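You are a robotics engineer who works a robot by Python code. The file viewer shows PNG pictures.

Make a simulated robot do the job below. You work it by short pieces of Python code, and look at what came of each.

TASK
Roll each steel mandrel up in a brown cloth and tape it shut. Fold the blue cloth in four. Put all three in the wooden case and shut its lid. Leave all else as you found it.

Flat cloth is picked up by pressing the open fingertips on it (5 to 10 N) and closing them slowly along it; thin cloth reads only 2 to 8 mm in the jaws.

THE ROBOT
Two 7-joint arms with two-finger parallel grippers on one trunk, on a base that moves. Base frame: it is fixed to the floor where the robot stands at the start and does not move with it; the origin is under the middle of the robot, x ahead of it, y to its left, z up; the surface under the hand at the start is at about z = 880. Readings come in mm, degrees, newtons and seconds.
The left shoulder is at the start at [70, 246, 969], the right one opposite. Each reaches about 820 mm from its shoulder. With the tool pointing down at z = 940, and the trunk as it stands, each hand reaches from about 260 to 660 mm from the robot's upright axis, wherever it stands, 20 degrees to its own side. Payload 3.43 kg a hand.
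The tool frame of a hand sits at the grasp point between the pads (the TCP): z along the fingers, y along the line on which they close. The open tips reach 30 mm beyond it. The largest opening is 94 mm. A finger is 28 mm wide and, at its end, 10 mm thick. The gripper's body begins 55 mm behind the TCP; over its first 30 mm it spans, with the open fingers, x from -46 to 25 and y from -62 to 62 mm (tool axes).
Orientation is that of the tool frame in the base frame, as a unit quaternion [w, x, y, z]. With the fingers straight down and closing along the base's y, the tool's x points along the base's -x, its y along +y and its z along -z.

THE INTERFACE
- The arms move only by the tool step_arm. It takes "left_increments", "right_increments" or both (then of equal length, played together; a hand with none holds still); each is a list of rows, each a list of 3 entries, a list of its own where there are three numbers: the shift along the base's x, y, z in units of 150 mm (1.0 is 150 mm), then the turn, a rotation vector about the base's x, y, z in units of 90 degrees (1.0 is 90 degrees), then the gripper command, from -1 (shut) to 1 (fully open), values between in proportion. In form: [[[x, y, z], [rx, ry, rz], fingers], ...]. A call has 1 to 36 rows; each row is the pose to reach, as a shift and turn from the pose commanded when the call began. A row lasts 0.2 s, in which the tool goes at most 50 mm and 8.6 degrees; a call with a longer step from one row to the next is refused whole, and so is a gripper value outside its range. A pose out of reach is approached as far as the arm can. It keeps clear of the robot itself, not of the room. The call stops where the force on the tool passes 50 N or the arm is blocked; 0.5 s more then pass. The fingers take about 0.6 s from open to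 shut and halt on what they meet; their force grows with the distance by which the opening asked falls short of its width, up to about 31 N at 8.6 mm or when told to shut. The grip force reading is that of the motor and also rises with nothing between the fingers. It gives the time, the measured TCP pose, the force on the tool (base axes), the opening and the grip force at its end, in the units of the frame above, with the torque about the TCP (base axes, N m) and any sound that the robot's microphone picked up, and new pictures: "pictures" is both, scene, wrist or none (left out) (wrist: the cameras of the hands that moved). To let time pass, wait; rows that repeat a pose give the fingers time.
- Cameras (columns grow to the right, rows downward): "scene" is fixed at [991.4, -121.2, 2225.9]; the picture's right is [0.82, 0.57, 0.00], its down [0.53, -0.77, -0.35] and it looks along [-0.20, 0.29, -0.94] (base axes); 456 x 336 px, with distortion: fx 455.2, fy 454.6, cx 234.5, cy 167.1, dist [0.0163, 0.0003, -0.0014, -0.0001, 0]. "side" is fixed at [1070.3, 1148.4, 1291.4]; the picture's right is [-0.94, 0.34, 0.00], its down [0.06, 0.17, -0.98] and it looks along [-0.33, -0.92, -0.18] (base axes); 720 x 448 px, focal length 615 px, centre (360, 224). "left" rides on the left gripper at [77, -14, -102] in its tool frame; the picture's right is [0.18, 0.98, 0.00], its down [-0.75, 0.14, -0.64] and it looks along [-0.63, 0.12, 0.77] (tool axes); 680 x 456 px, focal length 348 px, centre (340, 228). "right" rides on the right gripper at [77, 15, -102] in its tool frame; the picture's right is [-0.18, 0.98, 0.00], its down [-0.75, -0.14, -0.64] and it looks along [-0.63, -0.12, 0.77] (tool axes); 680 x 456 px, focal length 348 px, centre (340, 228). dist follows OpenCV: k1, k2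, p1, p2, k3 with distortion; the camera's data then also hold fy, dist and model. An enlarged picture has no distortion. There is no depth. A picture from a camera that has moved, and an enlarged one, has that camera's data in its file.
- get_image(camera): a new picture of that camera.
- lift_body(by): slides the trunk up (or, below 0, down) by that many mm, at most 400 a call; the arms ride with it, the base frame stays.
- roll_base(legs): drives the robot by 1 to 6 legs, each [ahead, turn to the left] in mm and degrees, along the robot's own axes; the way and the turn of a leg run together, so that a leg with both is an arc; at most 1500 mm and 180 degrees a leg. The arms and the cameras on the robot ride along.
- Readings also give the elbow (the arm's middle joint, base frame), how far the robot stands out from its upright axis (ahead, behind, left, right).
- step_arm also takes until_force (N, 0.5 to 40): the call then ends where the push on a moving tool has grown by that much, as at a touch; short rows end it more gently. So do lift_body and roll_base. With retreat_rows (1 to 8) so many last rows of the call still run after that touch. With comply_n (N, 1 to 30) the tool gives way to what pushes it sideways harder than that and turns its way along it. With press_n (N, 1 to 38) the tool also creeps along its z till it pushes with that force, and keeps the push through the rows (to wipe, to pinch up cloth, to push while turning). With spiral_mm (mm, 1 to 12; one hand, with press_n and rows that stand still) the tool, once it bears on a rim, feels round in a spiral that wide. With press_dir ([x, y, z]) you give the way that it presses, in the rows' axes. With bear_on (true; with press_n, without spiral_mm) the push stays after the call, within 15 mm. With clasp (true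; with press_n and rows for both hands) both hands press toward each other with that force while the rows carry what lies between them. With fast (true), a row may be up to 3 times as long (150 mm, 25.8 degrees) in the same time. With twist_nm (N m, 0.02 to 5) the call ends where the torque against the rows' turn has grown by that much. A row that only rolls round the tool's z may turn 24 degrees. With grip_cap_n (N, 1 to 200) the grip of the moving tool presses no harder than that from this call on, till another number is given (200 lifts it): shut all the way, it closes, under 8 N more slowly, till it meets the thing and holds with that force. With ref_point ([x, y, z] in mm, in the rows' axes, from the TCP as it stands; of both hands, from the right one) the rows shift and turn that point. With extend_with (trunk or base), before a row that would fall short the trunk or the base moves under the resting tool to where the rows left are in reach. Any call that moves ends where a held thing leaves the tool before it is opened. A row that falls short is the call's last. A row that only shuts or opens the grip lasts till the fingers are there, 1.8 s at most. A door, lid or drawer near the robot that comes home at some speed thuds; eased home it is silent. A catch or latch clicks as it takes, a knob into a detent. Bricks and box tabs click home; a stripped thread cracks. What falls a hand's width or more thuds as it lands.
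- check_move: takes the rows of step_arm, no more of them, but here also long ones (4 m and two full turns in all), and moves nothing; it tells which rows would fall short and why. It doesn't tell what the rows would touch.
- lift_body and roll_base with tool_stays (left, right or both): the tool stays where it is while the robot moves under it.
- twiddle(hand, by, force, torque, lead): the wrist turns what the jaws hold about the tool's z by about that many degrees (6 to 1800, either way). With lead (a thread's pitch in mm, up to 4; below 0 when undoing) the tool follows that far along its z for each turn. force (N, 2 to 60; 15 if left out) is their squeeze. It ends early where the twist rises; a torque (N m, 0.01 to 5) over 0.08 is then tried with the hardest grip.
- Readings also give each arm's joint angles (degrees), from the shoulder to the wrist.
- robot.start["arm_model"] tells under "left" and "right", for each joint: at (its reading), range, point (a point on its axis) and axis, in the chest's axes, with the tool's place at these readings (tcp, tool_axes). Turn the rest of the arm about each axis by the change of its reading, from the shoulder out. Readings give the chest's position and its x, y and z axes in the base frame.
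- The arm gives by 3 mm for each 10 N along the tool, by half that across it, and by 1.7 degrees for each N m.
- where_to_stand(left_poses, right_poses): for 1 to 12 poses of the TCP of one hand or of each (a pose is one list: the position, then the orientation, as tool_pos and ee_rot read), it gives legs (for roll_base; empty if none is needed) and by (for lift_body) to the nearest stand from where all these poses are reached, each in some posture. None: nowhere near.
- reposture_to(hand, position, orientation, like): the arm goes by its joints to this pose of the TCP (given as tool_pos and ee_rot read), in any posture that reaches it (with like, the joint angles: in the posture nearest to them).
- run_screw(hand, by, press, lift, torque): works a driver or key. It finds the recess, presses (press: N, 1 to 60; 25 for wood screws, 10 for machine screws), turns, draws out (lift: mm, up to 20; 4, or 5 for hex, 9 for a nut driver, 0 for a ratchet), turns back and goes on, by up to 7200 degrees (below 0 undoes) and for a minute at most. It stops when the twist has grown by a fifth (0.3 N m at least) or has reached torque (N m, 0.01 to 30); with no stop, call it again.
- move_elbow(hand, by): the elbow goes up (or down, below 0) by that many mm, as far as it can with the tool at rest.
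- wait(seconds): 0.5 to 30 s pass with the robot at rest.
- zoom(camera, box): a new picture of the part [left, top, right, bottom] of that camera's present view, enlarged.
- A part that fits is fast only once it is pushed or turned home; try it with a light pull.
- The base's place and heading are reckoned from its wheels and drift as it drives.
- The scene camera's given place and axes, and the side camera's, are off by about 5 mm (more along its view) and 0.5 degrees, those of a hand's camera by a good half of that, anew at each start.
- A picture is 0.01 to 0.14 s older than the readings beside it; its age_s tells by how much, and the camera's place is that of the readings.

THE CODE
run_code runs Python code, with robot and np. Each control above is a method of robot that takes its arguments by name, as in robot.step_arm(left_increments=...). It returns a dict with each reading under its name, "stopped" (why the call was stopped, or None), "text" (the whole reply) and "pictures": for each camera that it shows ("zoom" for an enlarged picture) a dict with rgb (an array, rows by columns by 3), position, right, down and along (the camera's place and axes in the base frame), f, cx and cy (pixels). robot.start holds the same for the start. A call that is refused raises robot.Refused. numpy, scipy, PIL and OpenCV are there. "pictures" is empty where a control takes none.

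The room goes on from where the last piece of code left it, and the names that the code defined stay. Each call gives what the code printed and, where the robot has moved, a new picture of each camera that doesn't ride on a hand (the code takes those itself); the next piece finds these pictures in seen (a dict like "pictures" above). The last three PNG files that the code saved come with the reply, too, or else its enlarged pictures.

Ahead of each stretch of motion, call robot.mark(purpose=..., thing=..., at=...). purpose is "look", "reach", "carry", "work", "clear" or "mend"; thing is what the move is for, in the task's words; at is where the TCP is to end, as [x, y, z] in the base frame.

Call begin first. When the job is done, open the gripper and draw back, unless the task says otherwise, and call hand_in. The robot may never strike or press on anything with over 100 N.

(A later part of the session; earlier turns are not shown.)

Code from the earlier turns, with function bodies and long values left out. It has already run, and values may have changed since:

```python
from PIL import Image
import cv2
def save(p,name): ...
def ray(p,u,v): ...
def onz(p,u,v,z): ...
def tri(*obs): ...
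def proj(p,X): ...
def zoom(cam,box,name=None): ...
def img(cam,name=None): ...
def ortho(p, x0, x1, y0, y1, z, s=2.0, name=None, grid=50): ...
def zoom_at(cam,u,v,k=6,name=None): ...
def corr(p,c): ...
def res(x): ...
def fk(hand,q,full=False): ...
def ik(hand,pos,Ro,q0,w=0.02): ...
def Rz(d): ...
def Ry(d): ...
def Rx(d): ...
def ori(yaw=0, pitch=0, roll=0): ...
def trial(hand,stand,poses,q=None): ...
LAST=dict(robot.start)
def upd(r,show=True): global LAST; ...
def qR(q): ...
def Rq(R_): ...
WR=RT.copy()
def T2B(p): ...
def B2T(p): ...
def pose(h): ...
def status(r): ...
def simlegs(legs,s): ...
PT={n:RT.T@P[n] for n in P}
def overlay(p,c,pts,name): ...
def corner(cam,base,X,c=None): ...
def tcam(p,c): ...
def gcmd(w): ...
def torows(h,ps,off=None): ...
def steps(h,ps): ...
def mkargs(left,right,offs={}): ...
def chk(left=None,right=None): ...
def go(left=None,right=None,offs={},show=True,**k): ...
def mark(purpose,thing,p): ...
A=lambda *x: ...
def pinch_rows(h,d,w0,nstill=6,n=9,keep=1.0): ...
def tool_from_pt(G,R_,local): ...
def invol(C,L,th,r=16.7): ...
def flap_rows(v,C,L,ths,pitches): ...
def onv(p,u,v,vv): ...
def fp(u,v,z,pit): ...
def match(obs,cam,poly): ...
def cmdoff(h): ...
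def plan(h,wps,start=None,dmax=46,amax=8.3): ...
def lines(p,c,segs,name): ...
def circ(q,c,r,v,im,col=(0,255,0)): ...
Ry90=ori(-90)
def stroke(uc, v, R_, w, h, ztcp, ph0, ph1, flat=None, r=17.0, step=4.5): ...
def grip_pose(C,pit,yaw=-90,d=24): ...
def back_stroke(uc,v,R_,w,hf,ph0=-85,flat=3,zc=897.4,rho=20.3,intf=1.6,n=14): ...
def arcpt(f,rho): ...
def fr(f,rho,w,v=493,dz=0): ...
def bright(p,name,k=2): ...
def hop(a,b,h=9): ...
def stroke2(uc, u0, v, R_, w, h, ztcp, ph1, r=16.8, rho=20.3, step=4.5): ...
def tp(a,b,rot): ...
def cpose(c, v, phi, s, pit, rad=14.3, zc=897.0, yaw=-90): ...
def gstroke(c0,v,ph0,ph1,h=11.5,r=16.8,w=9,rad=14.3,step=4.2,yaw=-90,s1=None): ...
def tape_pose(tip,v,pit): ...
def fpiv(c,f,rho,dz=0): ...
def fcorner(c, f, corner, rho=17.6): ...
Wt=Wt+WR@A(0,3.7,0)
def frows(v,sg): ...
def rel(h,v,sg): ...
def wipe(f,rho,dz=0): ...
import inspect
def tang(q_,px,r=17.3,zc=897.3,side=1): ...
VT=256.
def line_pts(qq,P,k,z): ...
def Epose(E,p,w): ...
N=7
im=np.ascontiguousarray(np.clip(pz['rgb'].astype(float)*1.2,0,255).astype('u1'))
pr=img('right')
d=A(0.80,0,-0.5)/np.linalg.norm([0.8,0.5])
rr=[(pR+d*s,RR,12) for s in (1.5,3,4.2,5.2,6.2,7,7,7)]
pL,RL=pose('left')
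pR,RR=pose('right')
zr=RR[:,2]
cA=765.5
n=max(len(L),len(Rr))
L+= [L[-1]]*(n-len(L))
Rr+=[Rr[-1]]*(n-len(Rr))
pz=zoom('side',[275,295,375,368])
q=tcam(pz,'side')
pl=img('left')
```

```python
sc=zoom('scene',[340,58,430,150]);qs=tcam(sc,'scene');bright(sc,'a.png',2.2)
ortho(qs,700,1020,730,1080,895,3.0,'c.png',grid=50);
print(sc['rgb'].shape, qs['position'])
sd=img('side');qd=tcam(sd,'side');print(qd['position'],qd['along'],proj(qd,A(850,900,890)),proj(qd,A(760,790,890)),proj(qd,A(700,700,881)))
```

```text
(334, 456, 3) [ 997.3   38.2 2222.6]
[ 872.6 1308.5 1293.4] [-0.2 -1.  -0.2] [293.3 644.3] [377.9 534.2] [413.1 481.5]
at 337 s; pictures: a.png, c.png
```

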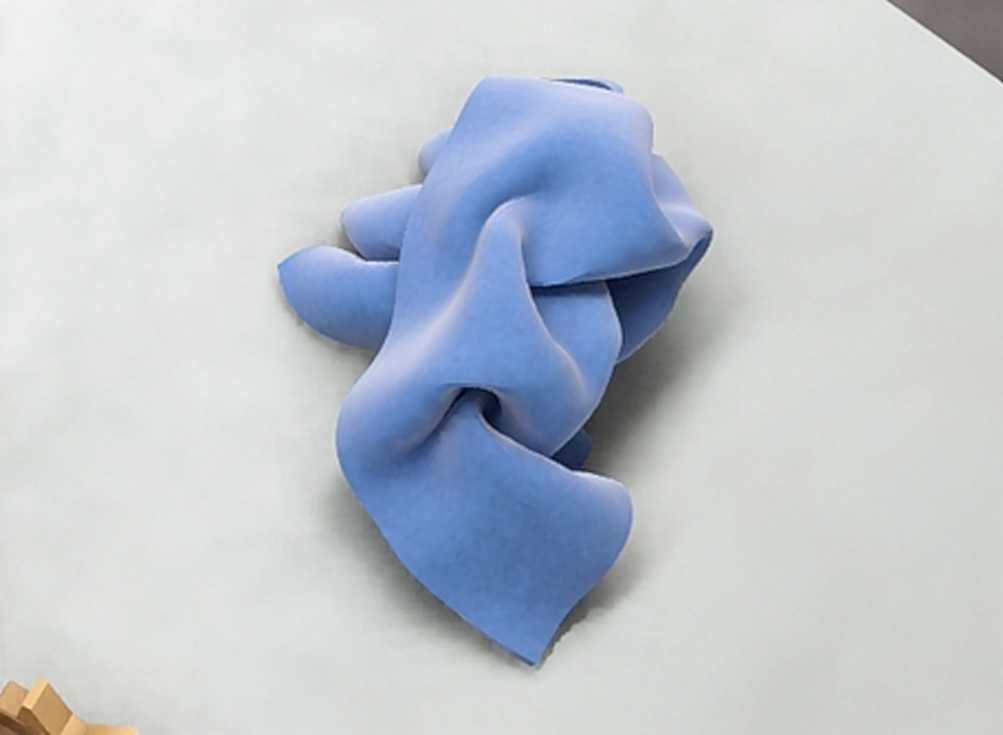

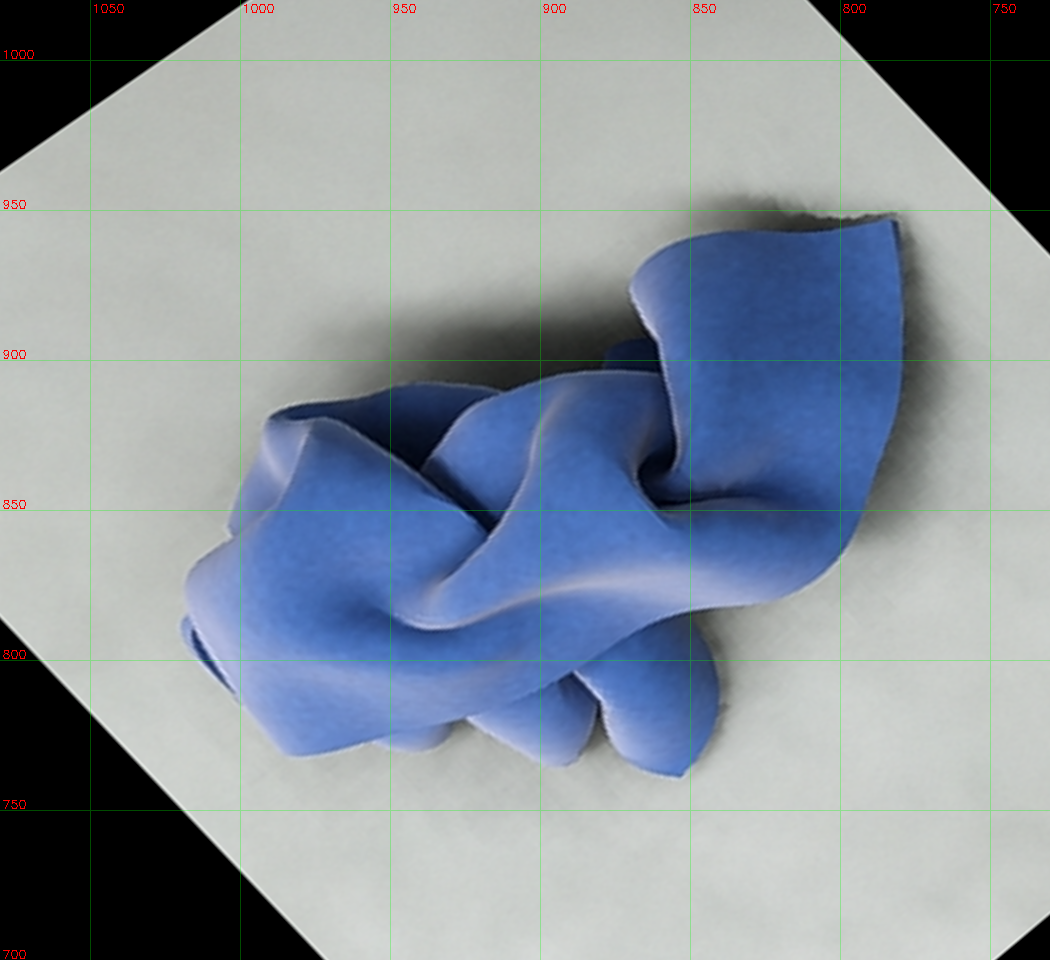

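```python
sc=img('scene');qs=tcam(sc,'scene')
o=ortho(qs,-400,800,-200,1700,0,0.5,'c.png',grid=200)
sd=img('side');qd=tcam(sd,'side')
# trunk: near (left) face v~ 340+190
for nm,px in [('trunk front-left bottom',(579,383)),('trunk back-left bottom',(684,375)),('trunk front-left top',(585,235))]:
    print(nm,onv(qd,*px,520).round(0))
print('column',onv(qd,603,420,380).round(0),onv(qd,660,420,400).round(0))
print(LAST['text'][-1500:])
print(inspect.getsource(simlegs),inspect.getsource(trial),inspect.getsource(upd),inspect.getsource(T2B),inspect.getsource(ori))
z=zoom('side',[480,180,720,448],'a.png')
```

```text
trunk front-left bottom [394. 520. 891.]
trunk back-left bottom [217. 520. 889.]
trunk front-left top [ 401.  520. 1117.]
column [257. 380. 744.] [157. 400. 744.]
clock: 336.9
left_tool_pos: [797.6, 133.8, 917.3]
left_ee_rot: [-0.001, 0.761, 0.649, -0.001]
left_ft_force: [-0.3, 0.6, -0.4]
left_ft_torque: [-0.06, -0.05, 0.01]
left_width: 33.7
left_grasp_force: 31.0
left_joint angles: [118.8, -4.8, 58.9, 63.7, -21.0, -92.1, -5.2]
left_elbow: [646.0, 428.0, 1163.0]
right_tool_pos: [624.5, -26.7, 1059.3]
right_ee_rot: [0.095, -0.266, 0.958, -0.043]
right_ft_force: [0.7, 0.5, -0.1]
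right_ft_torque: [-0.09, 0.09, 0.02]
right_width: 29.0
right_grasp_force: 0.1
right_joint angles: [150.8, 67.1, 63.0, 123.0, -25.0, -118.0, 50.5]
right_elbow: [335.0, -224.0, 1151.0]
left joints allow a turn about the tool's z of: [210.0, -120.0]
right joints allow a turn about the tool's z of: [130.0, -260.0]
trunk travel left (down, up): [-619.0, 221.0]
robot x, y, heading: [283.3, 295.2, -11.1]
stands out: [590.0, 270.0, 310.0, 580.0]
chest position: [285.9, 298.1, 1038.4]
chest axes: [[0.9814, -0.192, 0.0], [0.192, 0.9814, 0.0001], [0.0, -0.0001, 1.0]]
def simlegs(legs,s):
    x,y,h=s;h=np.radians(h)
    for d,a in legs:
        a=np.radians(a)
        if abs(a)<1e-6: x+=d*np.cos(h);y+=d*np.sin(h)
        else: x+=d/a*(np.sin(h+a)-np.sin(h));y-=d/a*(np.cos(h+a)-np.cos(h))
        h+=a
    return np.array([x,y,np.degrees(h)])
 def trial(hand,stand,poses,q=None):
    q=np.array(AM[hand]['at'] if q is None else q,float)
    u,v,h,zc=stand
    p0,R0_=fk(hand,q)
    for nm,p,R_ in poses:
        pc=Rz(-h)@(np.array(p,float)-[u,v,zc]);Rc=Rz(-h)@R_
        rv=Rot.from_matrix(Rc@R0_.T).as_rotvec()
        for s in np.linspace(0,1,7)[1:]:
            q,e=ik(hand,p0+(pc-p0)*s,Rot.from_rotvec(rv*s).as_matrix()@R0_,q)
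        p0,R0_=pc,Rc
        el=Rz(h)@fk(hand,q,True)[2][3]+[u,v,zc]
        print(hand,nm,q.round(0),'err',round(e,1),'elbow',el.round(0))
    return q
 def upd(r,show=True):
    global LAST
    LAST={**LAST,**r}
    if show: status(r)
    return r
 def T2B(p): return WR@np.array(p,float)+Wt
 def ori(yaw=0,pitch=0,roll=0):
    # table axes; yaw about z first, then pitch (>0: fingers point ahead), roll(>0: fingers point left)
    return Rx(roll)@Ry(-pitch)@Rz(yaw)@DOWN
at 337 s; pictures: c.png, a.png
```

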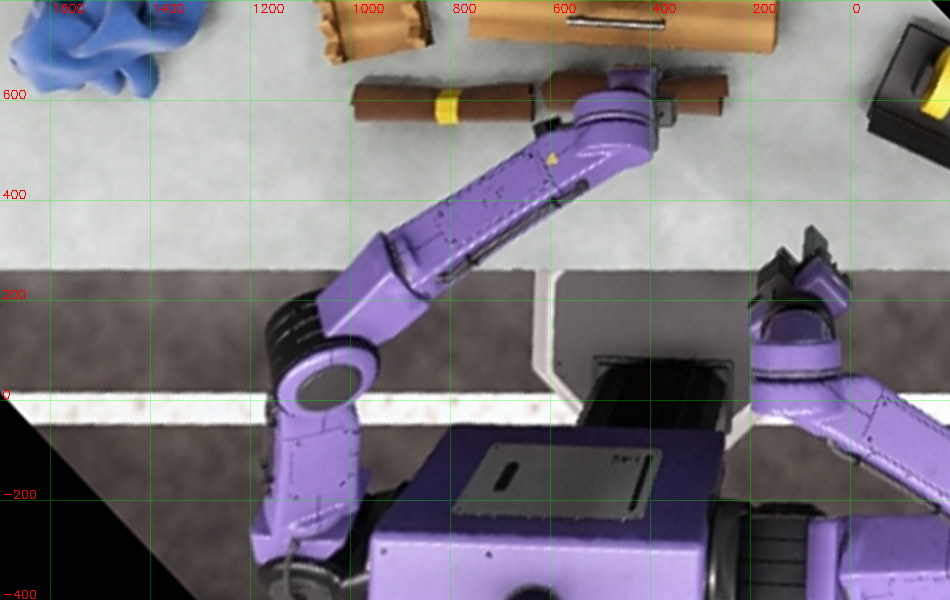

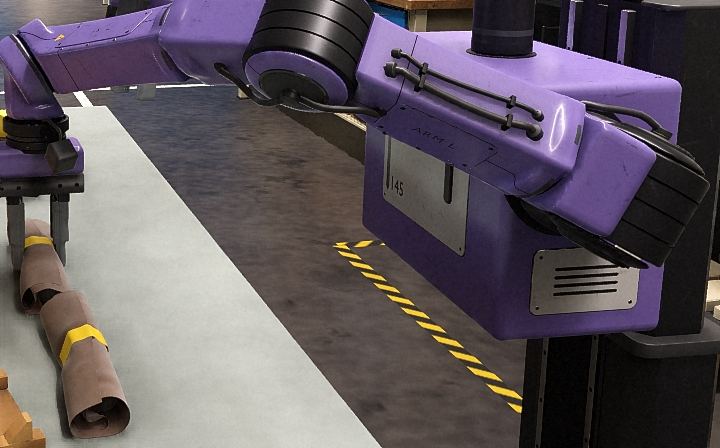

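```python
pL,RL=pose('left')
D0=ori(0)
L=[(pL,RL,46),(pL+[0,0,6],RL,52)]+plan('left',[(pL+[-2,0,42],RL,52,2),(A(730,290,1000),ori(-75),50,2),(A(627,480,1020),ori(-2),44,8)],start=(pL+[0,0,6],RL,52))
Rr=plan('right',[(A(716,140,1020),ori(-2),44,len(L))])
# keep the right hand back until the left has gone
pR,RR=pose('right')
Rr=plan('right',[(pR+[5,0,0],ori(30,9),32,5),(A(716,165,1020),ori(-2),44,len(L)-5)])
print(len(L),len(Rr));chk(L,Rr)
mark('clear','second roll',L[-1][0])
go(L,Rr)
pz=zoom('side',[275,295,395,448]);q=tcam(pz,'side');bright(pz,'a.png',1.2)
pr=img('right');qr=tcam(pr,'right');bright(pr,'b.png',1.5)
sc=zoom('scene',[185,125,345,255]);qs=tcam(sc,'scene')
ortho(qs,680,850,130,640,905,2.0,'c.png',grid=50);
```

```text
19 19
left 19 rows, max step (np.float64(24.6), 8.1)
right 19 rows, max step (np.float64(14.3), 3.2)
every row is in reach
t 341.4 stopped: None
  left [ 626.7  479.7 1020.4] z [-0.0, 0.0, -1.0] y [0.04, 1.0, 0.0] F [ 0.5 -0.  -0.5] w 45.9 g 0.1 q [162, 37, 43, 118, -13, -92, 79]
  right [ 716.1  165.  1019.7] z [0.0, -0.0, -1.0] y [0.03, 1.0, -0.0] F [ 0.1  0.3 -0.2] w 42.2 g 0.0 q [138, 36, 58, 97, -21, -104, 82]
   left joints allow a turn about the tool's z of [320.0, -100.0]
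   right joints allow a turn about the tool's z of [150.0, -300.0]
at 341 s; pictures: scene, side, a.png, b.png, c.png
```

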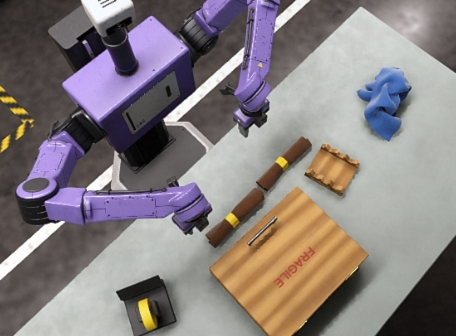

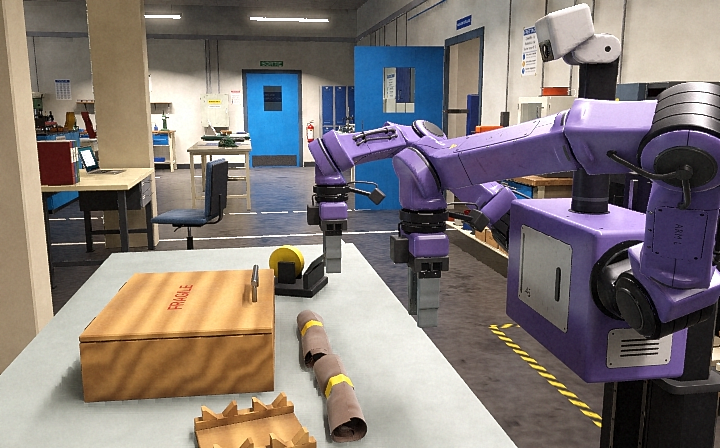

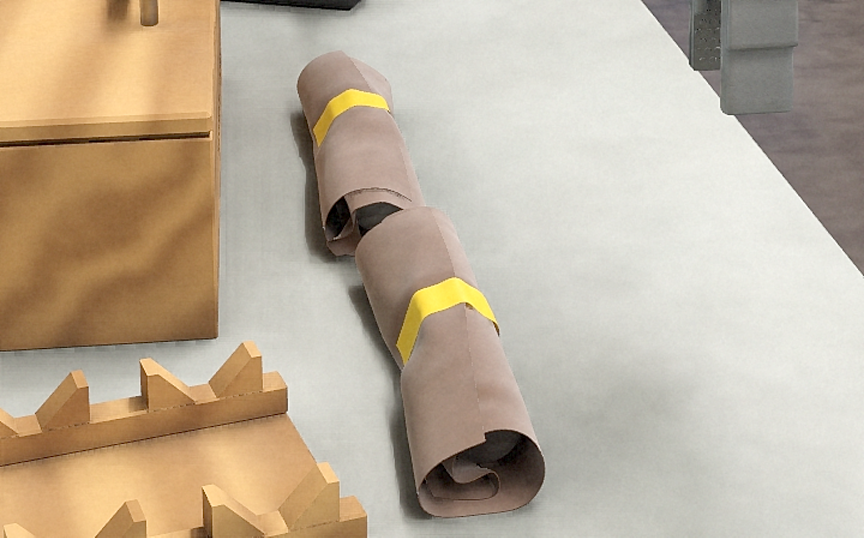

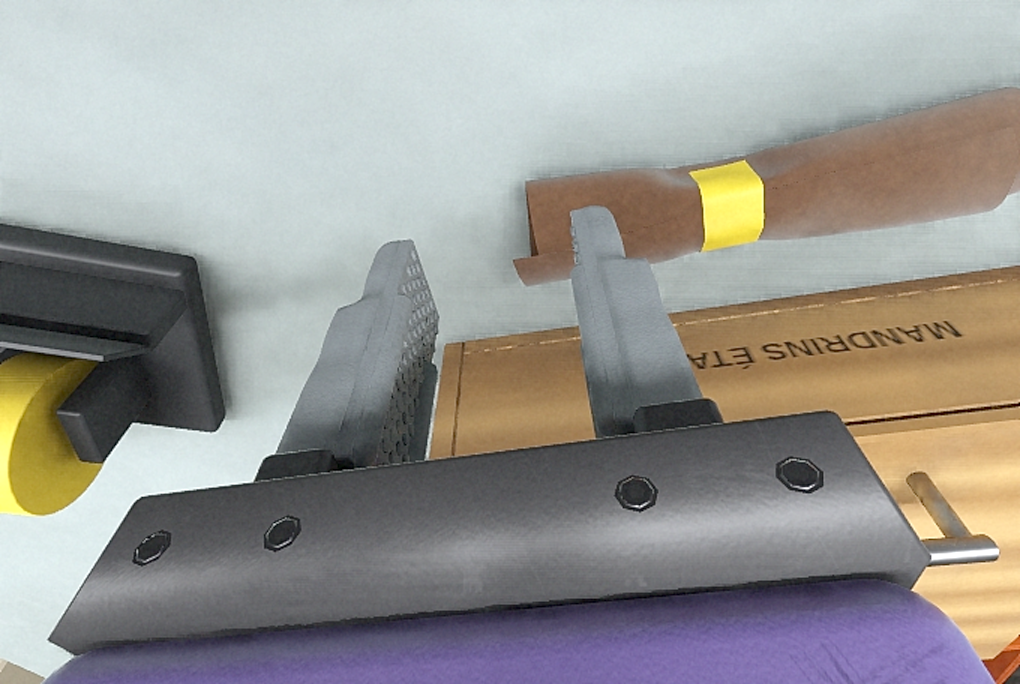

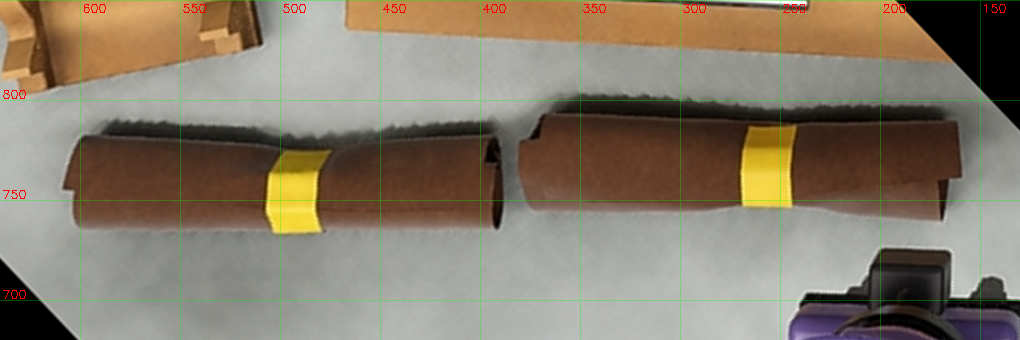

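```python
legs=[[0,90],[445,0],[110,-88]]
print(simlegs(legs,(232,340,-1.9)))
mark('reach','blue cloth',A(800,720,1100))
r=upd(robot.lift_body(by=80))
r=upd(robot.roll_base(legs=legs))
print([l for l in r['text'].split('\n') if 'robot x' in l or 'chest pos' in l or 'stands' in l])
pr=img('right');qr=tcam(pr,'right');bright(pr,'b.png',1.5)
pl=img('left');ql=tcam(pl,'left');bright(pl,'a.png',1.5)
```

```text
[318.2 854.    0.1]
t 343.0 stopped: None
  left [ 627.4  480.  1099.6] z [-0.0, 0.0, -1.0] y [0.04, 1.0, 0.0] F [ 0.1  0.3 -0.8] w 45.9 g 0.2 q [161, 37, 43, 118, -13, -92, 79]
  right [ 716.8  165.  1098.8] z [0.0, 0.0, -1.0] y [0.03, 1.0, 0.0] F [ 0.6  0.6 -0.4] w 42.2 g 0.0 q [138, 36, 58, 97, -21, -104, 82]
t 353.4 stopped: None
  left [ 712.3 1006.  1100. ] z [-0.0, 0.0, -1.0] y [-0.0, 1.0, 0.0] F [-0.   0.1 -0.1] w 45.9 g 0.0 q [162, 37, 43, 118, -13, -92, 79]
  right [ 812.2  694.5 1099.6] z [0.0, -0.0, -1.0] y [0.01, 1.0, -0.0] F [0.8 0.8 0. ] w 42.2 g 0.1 q [138, 35, 58, 97, -20, -104, 82]
['robot x, y, heading: [457.8, 784.8, -8.8]', 'stands out: [540.0, 270.0, 480.0, 470.0]', 'chest position: [457.4, 789.2, 1119.4]']
at 353 s; pictures: scene, side, b.png, a.png
```

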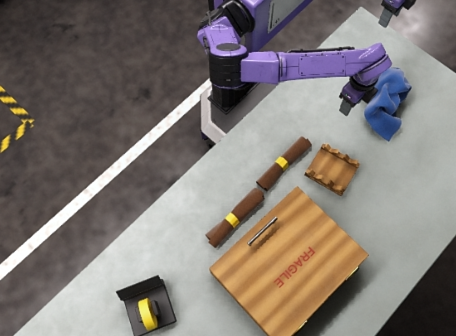

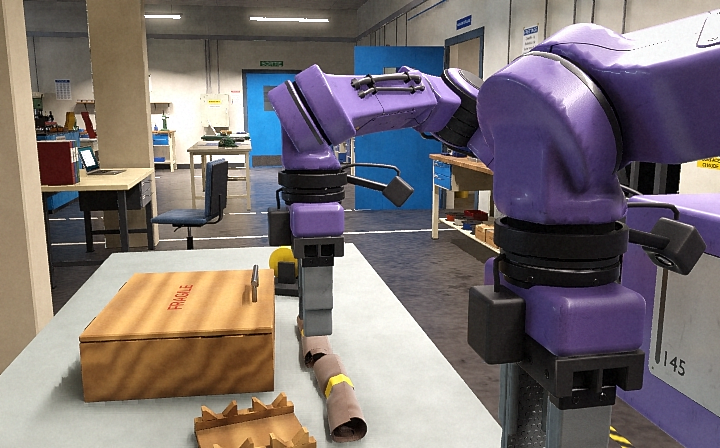

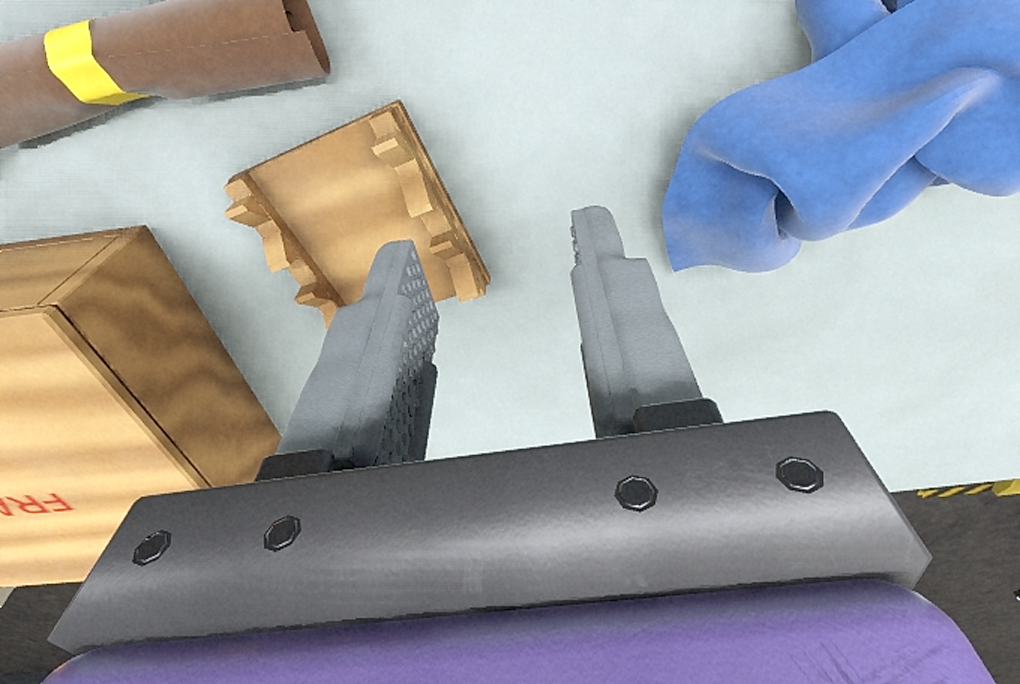

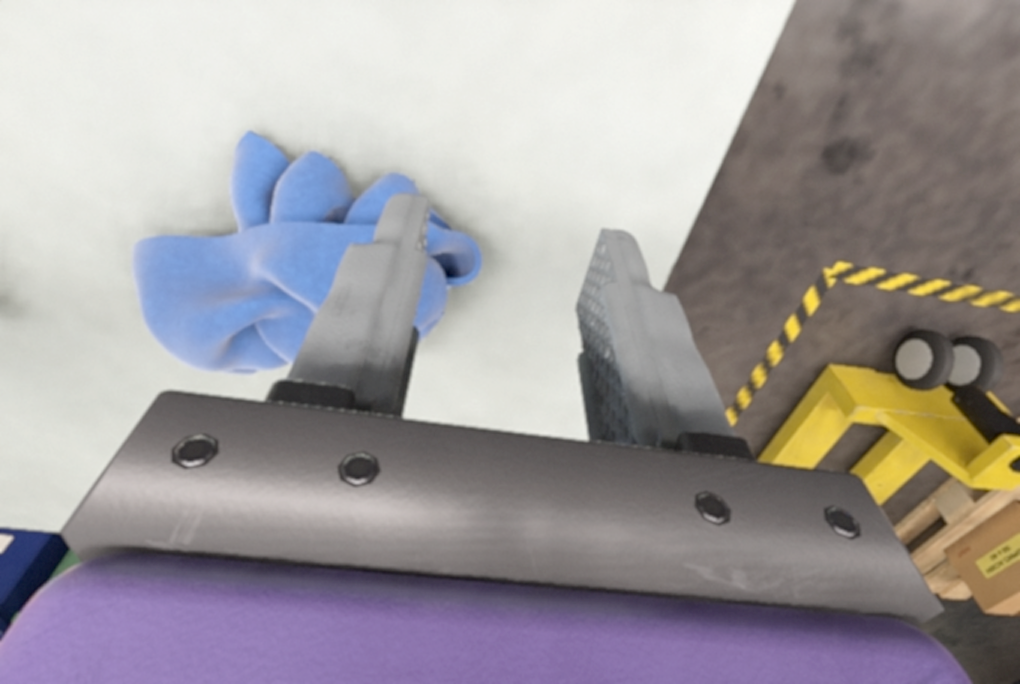

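```python
print({k:np.round(v,1).tolist() for k,v in PT.items()} if isinstance(PT,dict) else PT)
print('case nearL bottom',onz(qr,147/1.5,226/1.5,880.5).round(1),'lid nearL',onz(qr,50/1.5,307/1.5,980).round(1))
print('rack corner',onz(qr,402/1.5,100/1.5,880.5).round(1))
print('table left edge',[onz(ql,x/1.5,y/1.5,880.5).round(1) for x,y in [(795,0),(668,283)]])
zl=zoom('left',[70,70,340,270]);qzl=tcam(zl,'left');bright(zl,'a.png',1.7)
zr=zoom('right',[420,0,680,200]);qzr=tcam(zr,'right');bright(zr,'b.png',1.7)
o1=ortho(qr,700,1020,480,900,882,2.5,None,grid=50)
sc=zoom('scene',[270,110,420,220]);qs=tcam(sc,'scene');o2=ortho(qs,700,1020,480,900,882,2.5,None,grid=50)
Image.fromarray(cv2.addWeighted(o1,.5,o2,.5,0)).save('c.png')
```

```text
{'A_farL': [796.1, 299.2, 880.9], 'A_farR': [796.2, 88.2, 881.0], 'A_nearL': [595.6, 299.0, 880.9], 'A_nearR': [595.7, 88.4, 880.9], 'B_farL': [796.4, 600.0, 880.9], 'B_farR': [796.2, 389.3, 880.9], 'B_nearL': [595.9, 599.8, 880.9], 'B_nearR': [595.9, 389.5, 880.9], 'hL': [867.6, 323.7, 1015.6], 'hR': [861.8, 221.2, 1016.9], 'plL': [737.8, -1.5, 965.2], 'plR': [687.1, -110.9, 965.4], 't1L': [679.0, -55.0, 1005.4], 't1R': [669.2, -76.8, 1004.9], 't2L': [700.4, -9.7, 1005.2], 't2R': [690.0, -31.2, 1005.6], 'm1L': [828.6, 653.8, 922.0], 'm1R': [857.9, 510.9, 921.5], 'm2L': [893.6, 666.1, 922.0], 'm2R': [922.5, 524.0, 921.5]}
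case nearL bottom [851.4 439.3 880.5] lid nearL [847.2 444.7 980. ]
rack corner [807.7 634.6 880.5]
table left edge [array([ 645.9, 1145.2,  880.5]), array([ 824.3, 1146.4,  880.5])]
at 353 s; pictures: a.png, b.png, c.png
```

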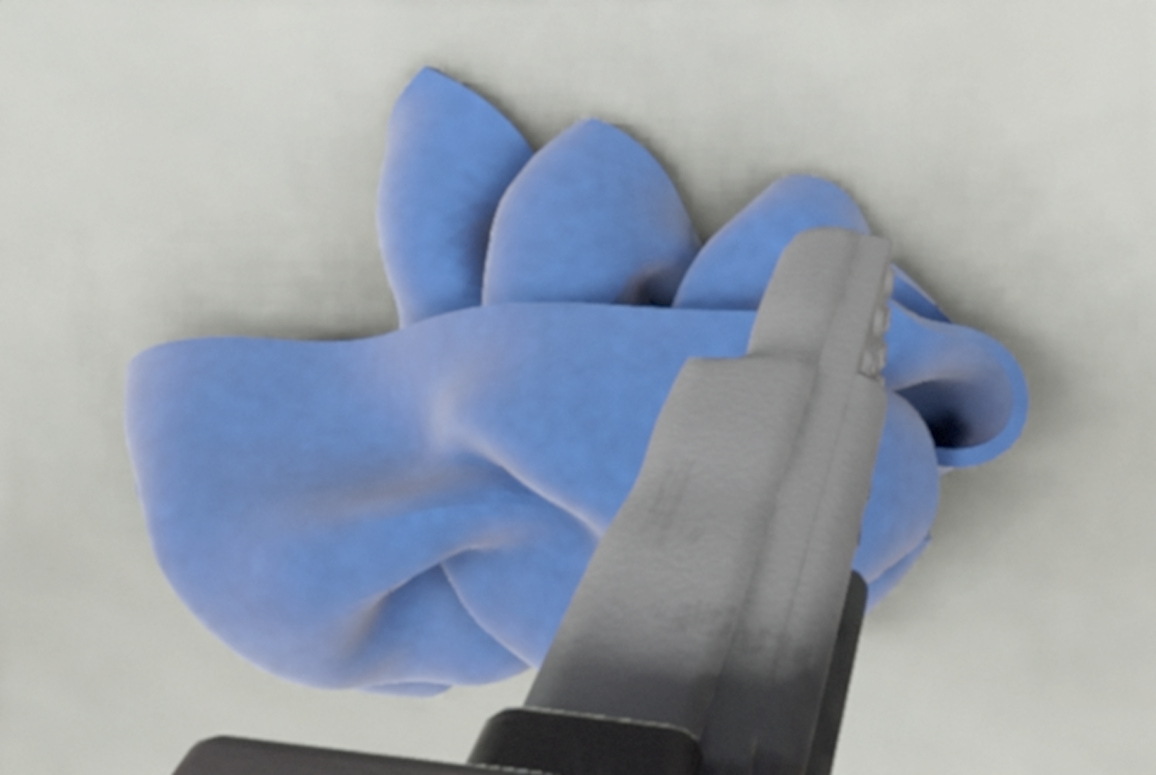

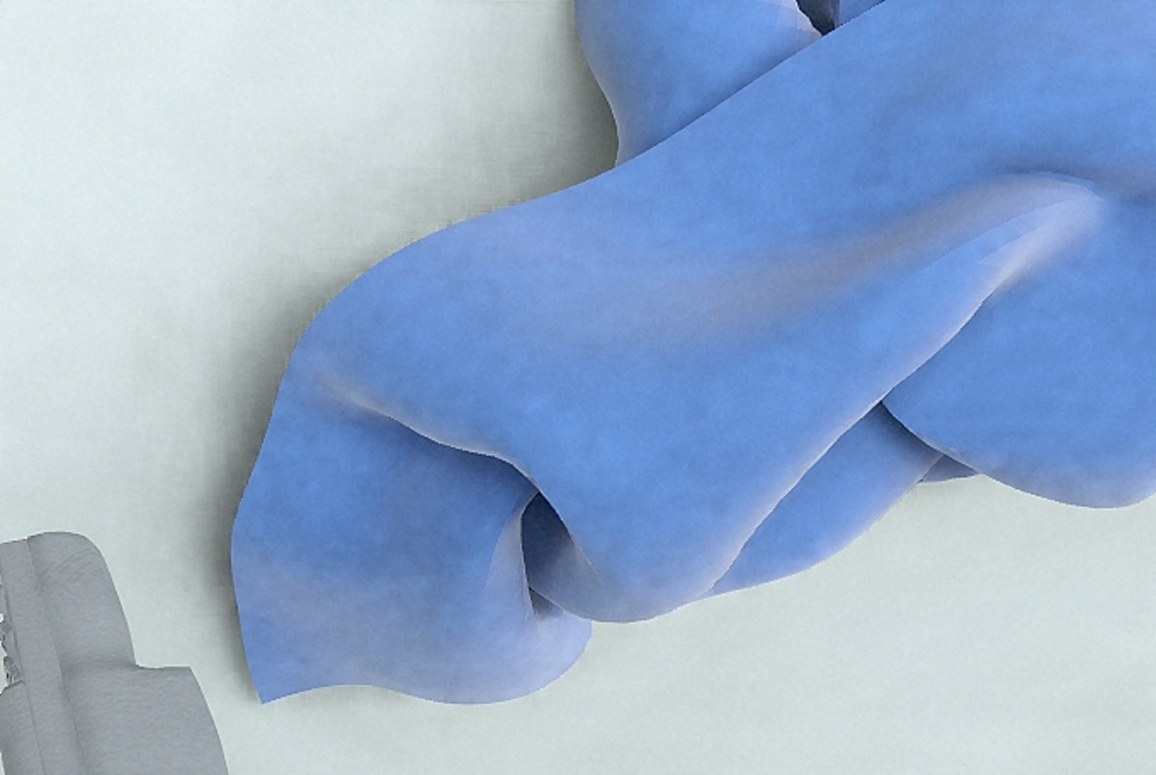

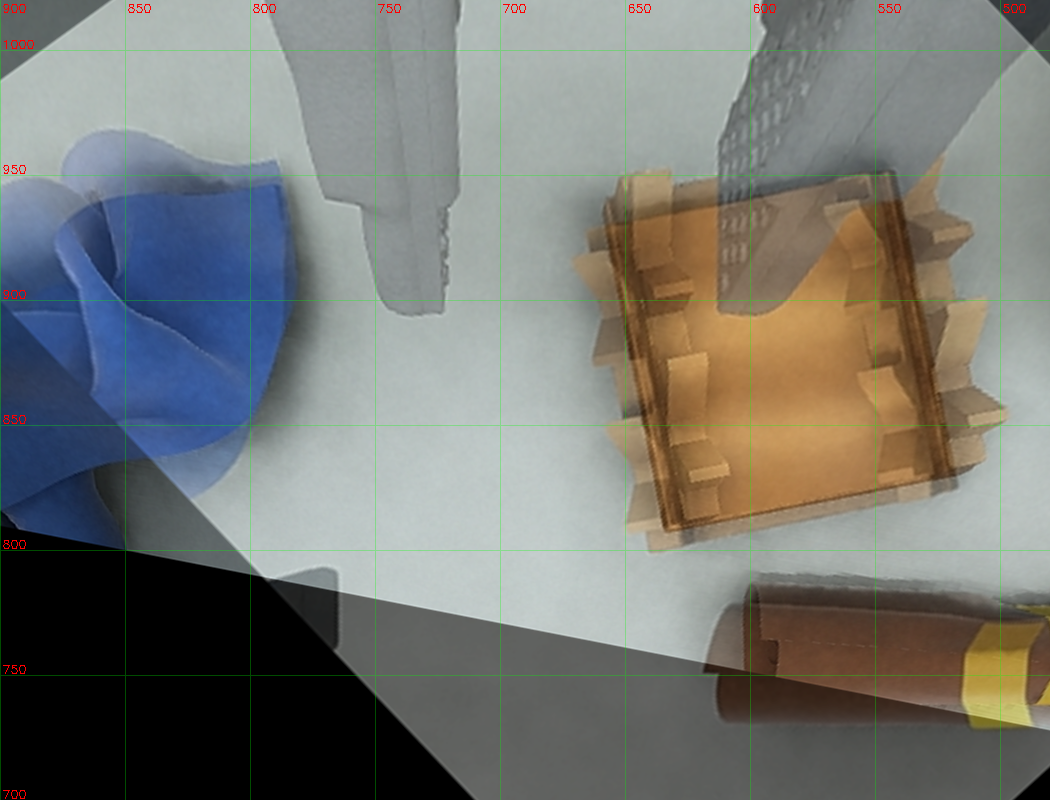

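```python
Wt=Wt+WR@A(4,1.5,0)
print(pose('left')[0],pose('right')[0],B2T(A(457.8,784.8,0)))
pl=img('left');ql=tcam(pl,'left');pr=img('right');qr=tcam(pr,'right')
zl=zoom('left',[220,90,340,230]);qzl=tcam(zl,'left')
zs=zoom('scene',[368,56,424,98]);qzs=tcam(zs,'scene');bright(zs,'b.png',2.2)
im=np.ascontiguousarray(cv2.resize(zl['rgb'],None,fx=1.7,fy=1.7,interpolation=cv2.INTER_CUBIC))
for z in range(880,961,10):
    P=onz(qzs,*proj(qzs,A(768,982,895)),z);x,y=proj(qzl,P)*1.7
    cv2.circle(im,(int(x),int(y)),3,(255,0,0),-1);cv2.putText(im,str(z),(int(x)+5,int(y)),0,.4,(255,0,0),1)
Image.fromarray(im).save('a.png')
print(proj(qzs,A(768,982,895))*2.2)
```

```text
[ 708.3 1004.5 1100. ] [ 808.2  693.  1099.6] [322.1 842.8   0. ]
[268.8 209.5]
at 353 s; pictures: b.png, a.png
```

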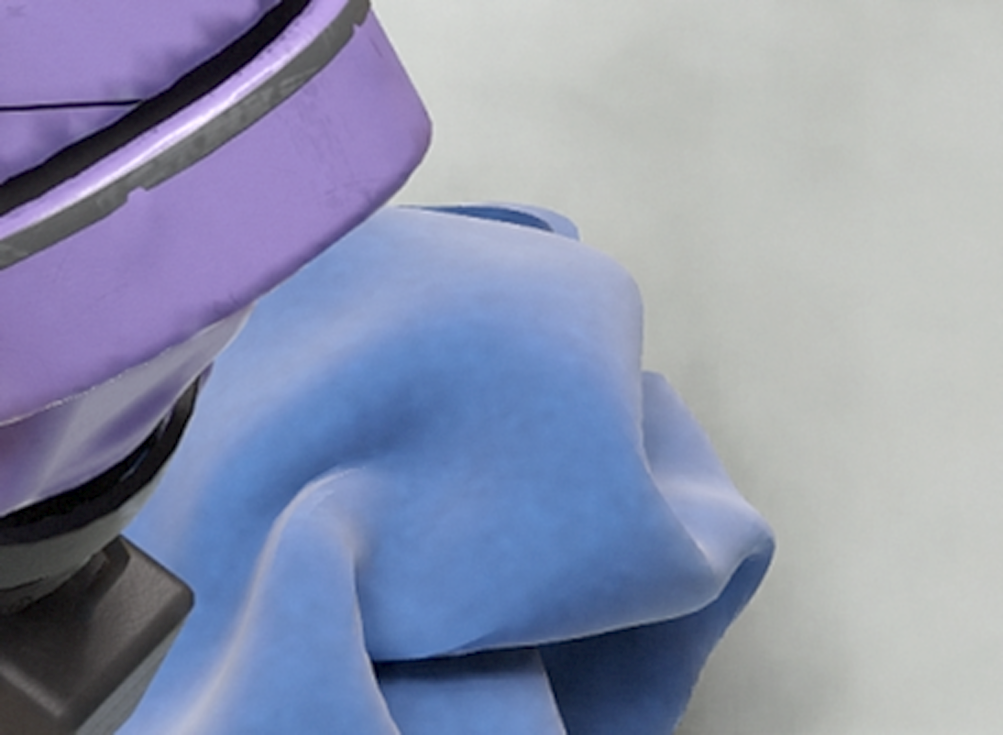

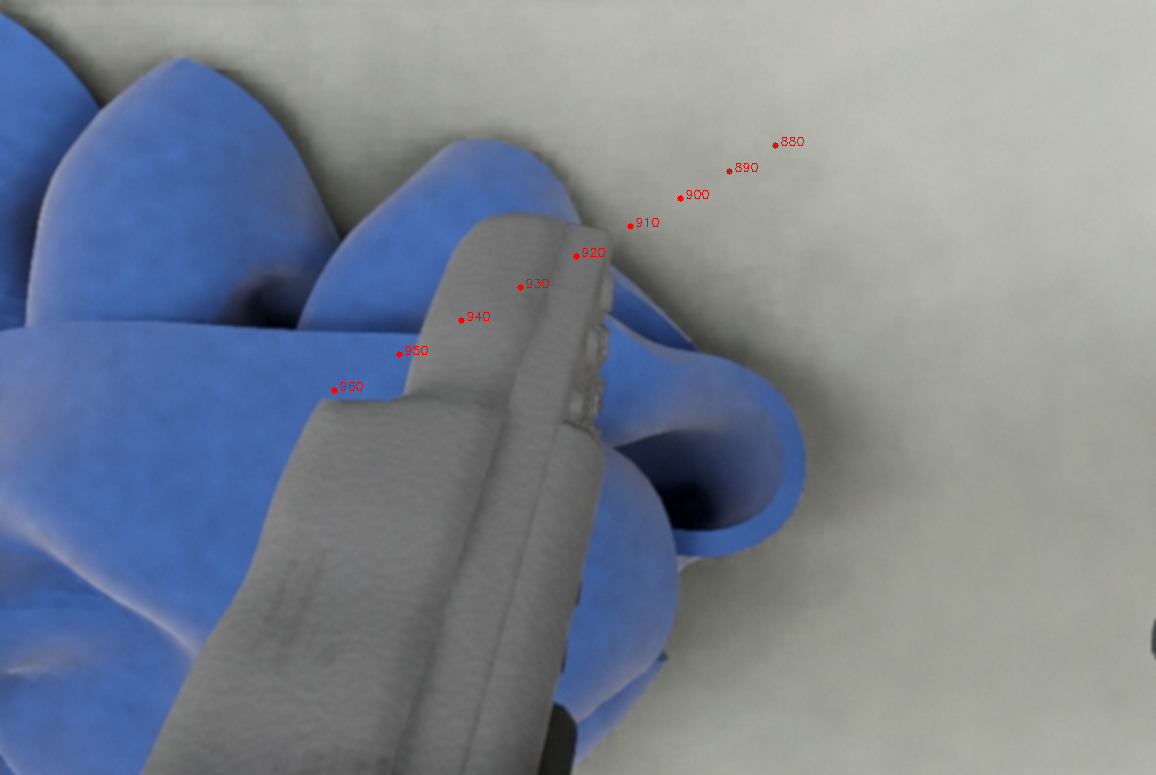

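```python
def oaz(az,pitch,yaw=-90): return Rz(az)@ori(yaw,pitch)
Rl=oaz(8,45);Pl=A(728,925,985)-30*Rl[:,2]
L=plan('left',[(A(700,985,1075),oaz(4,18,-45),40,5),(Pl,Rl,36,6)])
Pr=A(925,793,985)
Rr=plan('right',[(Pr,ori(0),38,len(L))])
print(len(L));chk(L,Rr)
Rg=oaz(14,60);chk(L+[(A(795,935,940)-30*Rg[:,2],Rg,30)],None)
mark('reach','two corners of the blue cloth',Pl)
go(L,Rr)
pl=img('left');ql=tcam(pl,'left');bright(pl,'a.png',1.7)
pr=img('right');qr=tcam(pr,'right');bright(pr,'b.png',1.7)
```

```text
16
left 16 rows, max step (np.float64(16.2), 8.1)
right 16 rows, max step (np.float64(17.9), 0.0)
every row is in reach
left 17 rows, max step (np.float64(81.3), 16.2)
every row is in reach
t 357.9 stopped: None
  left [ 707.4  921.9 1006.2] z [0.7, 0.1, -0.71] y [0.7, 0.1, 0.71] F [ 1.8 -1.1  0.2] w 37.0 g 0.1 q [142, 22, 60, 142, -80, -86, 60]
  right [925.1 792.8 985.2] z [0.0, 0.0, -1.0] y [-0.0, 1.0, 0.0] F [0.3 0.4 0. ] w 39.3 g 0.1 q [113, 8, 59, 61, -28, -95, 72]
   left joints allow a turn about the tool's z of [240.0, -110.0]
   right joints allow a turn about the tool's z of [130.0, -280.0]
at 358 s; pictures: scene, side, a.png, b.png
```

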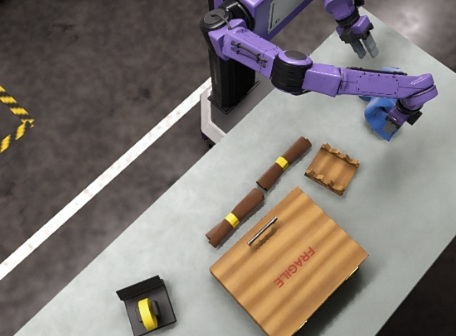

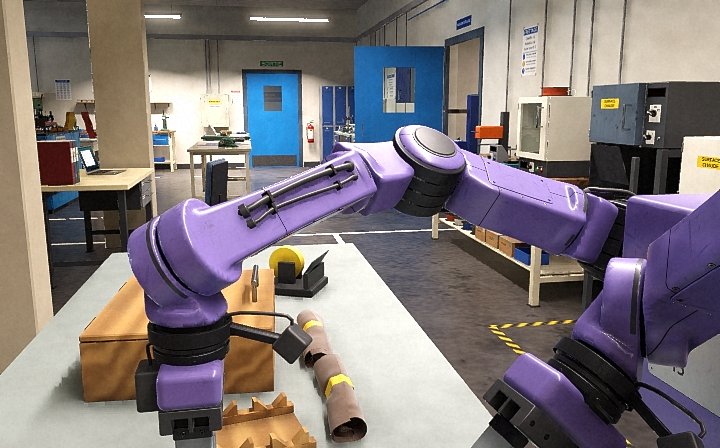

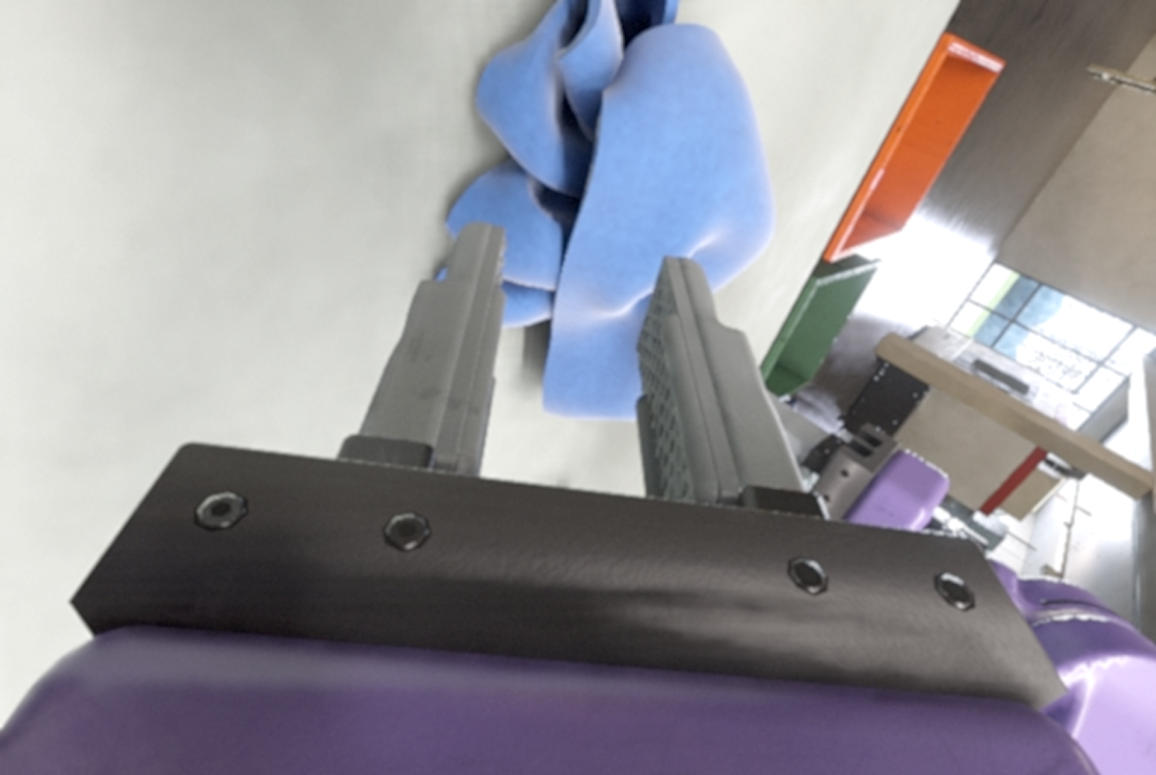

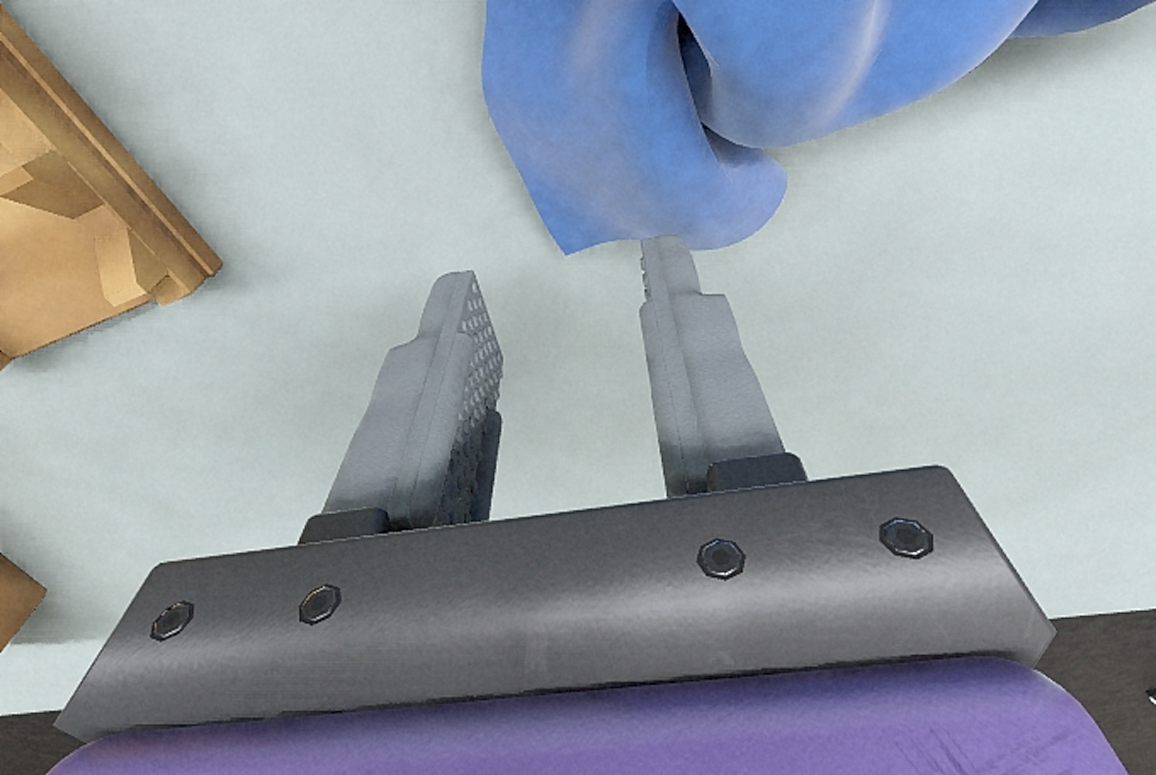

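```python
zl=zoom('left',[265,0,465,134]);qzl=tcam(zl,'left');bright(zl,'a.png',1.7)
zs=zoom('scene',[360,45,420,90]);qzs=tcam(zs,'scene');bright(zs,'b.png',2.2)
o,d=ray(ql,605/1.7,92/1.7)
s_o=qzs['position'];s_d=A(768,982,895)-s_o;s_d/=np.linalg.norm(s_d)
t=np.linalg.lstsq(np.c_[d,-s_d],s_o-o,rcond=None)[0];print(o+d*t[0],s_o+s_d*t[1])
print('C1',onz(qr,567/1.7,255/1.7,882))
```

```text
[778.3 961.  936.3] [774.5 955.1 932.8]
C1 [950.3 786.8 882. ]
at 358 s; pictures: a.png, b.png
```

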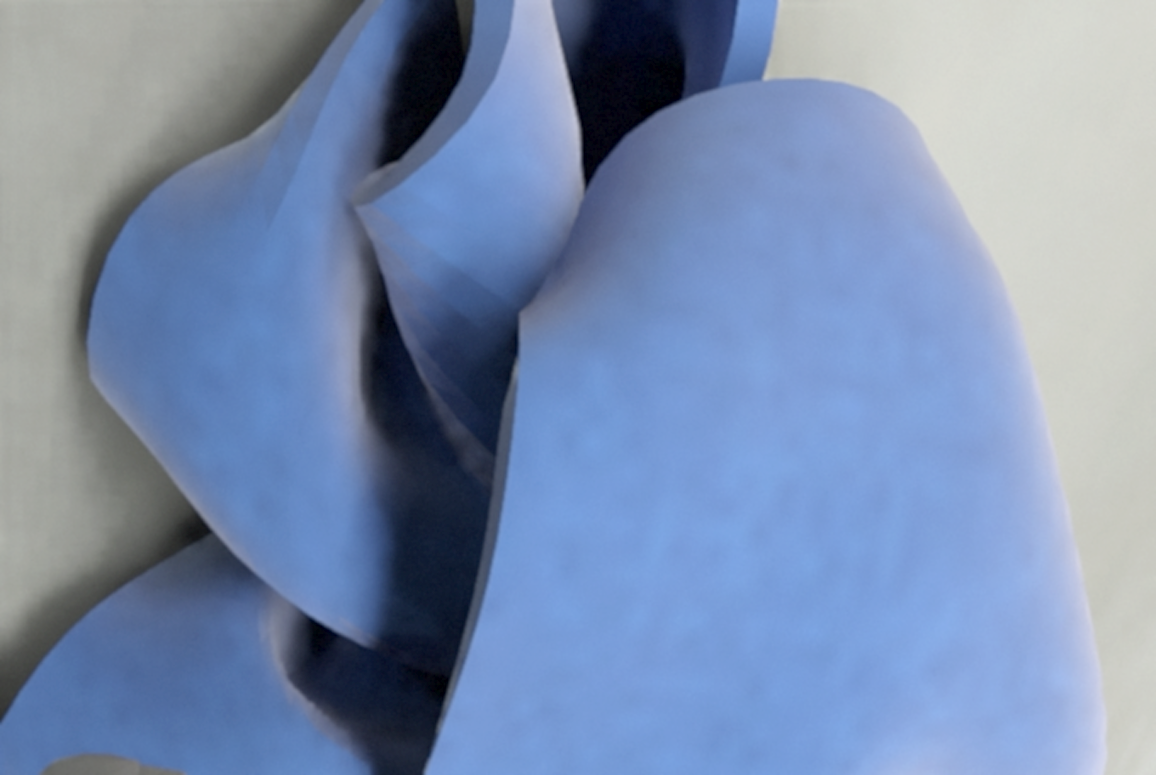

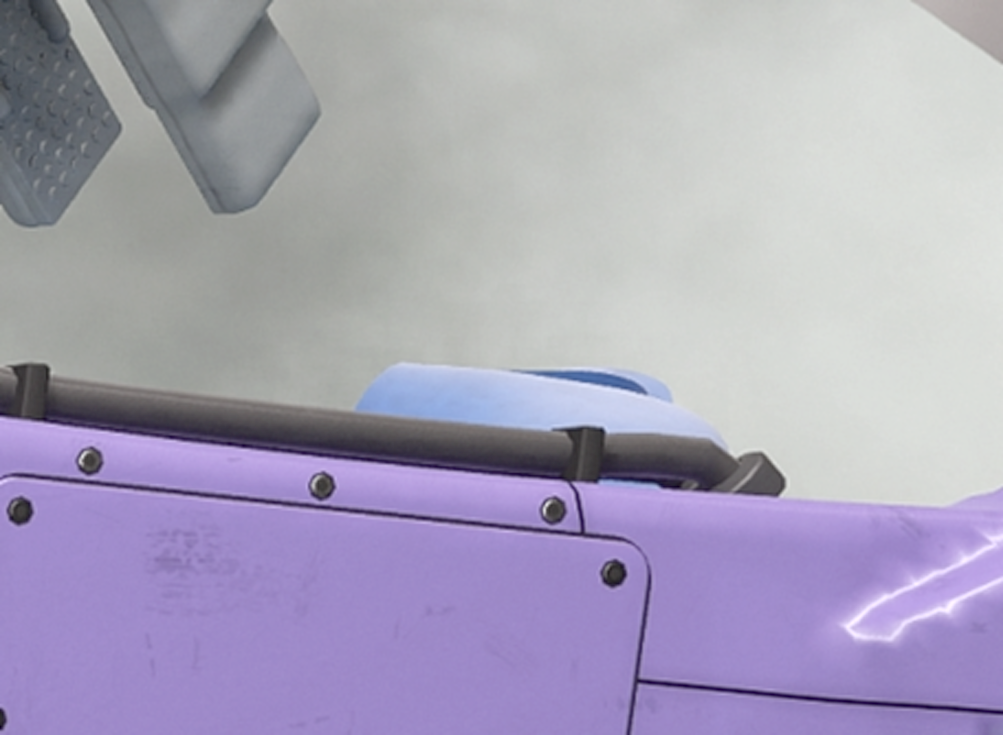

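```python
print([onz(qr,x/1.7,y/1.7,z).round(1) for x,y,z in [(540,205,885),(510,150,889),(483,85,893),(620,242,886)]])
Rp=ori(0,0,3)
Rr=plan('right',[(A(931,796,940),Rp,36,2),(A(932,796,920),Rp,36,2),(A(932,796,915),Rp,36,2)])
mark('reach','corner of the blue cloth',Rr[-1][0])
go(None,Rr)
pr=img('right');qr=tcam(pr,'right');bright(pr,'b.png',1.7)
```

```text
[array([928. , 781.6, 885. ]), array([906.4, 776.6, 889. ]), array([885.3, 774.2, 893. ]), array([946.7, 807.5, 886. ])]
t 359.3 stopped: None
  left [ 707.1  921.9 1006.3] z [0.7, 0.1, -0.71] y [0.7, 0.1, 0.71] F [ 1.7 -0.8  0.2] w 37.0 g 0.1 q [142, 22, 60, 142, -80, -86, 60]
  right [932.  796.3 915.9] z [0.0, 0.05, -1.0] y [-0.0, 1.0, 0.05] F [0.7 0.8 1.9] w 36.0 g 0.0 q [106, 9, 58, 60, -34, -86, 67]
   right joints allow a turn about the tool's z of [130.0, -260.0]
at 359 s; pictures: scene, side, b.png
```

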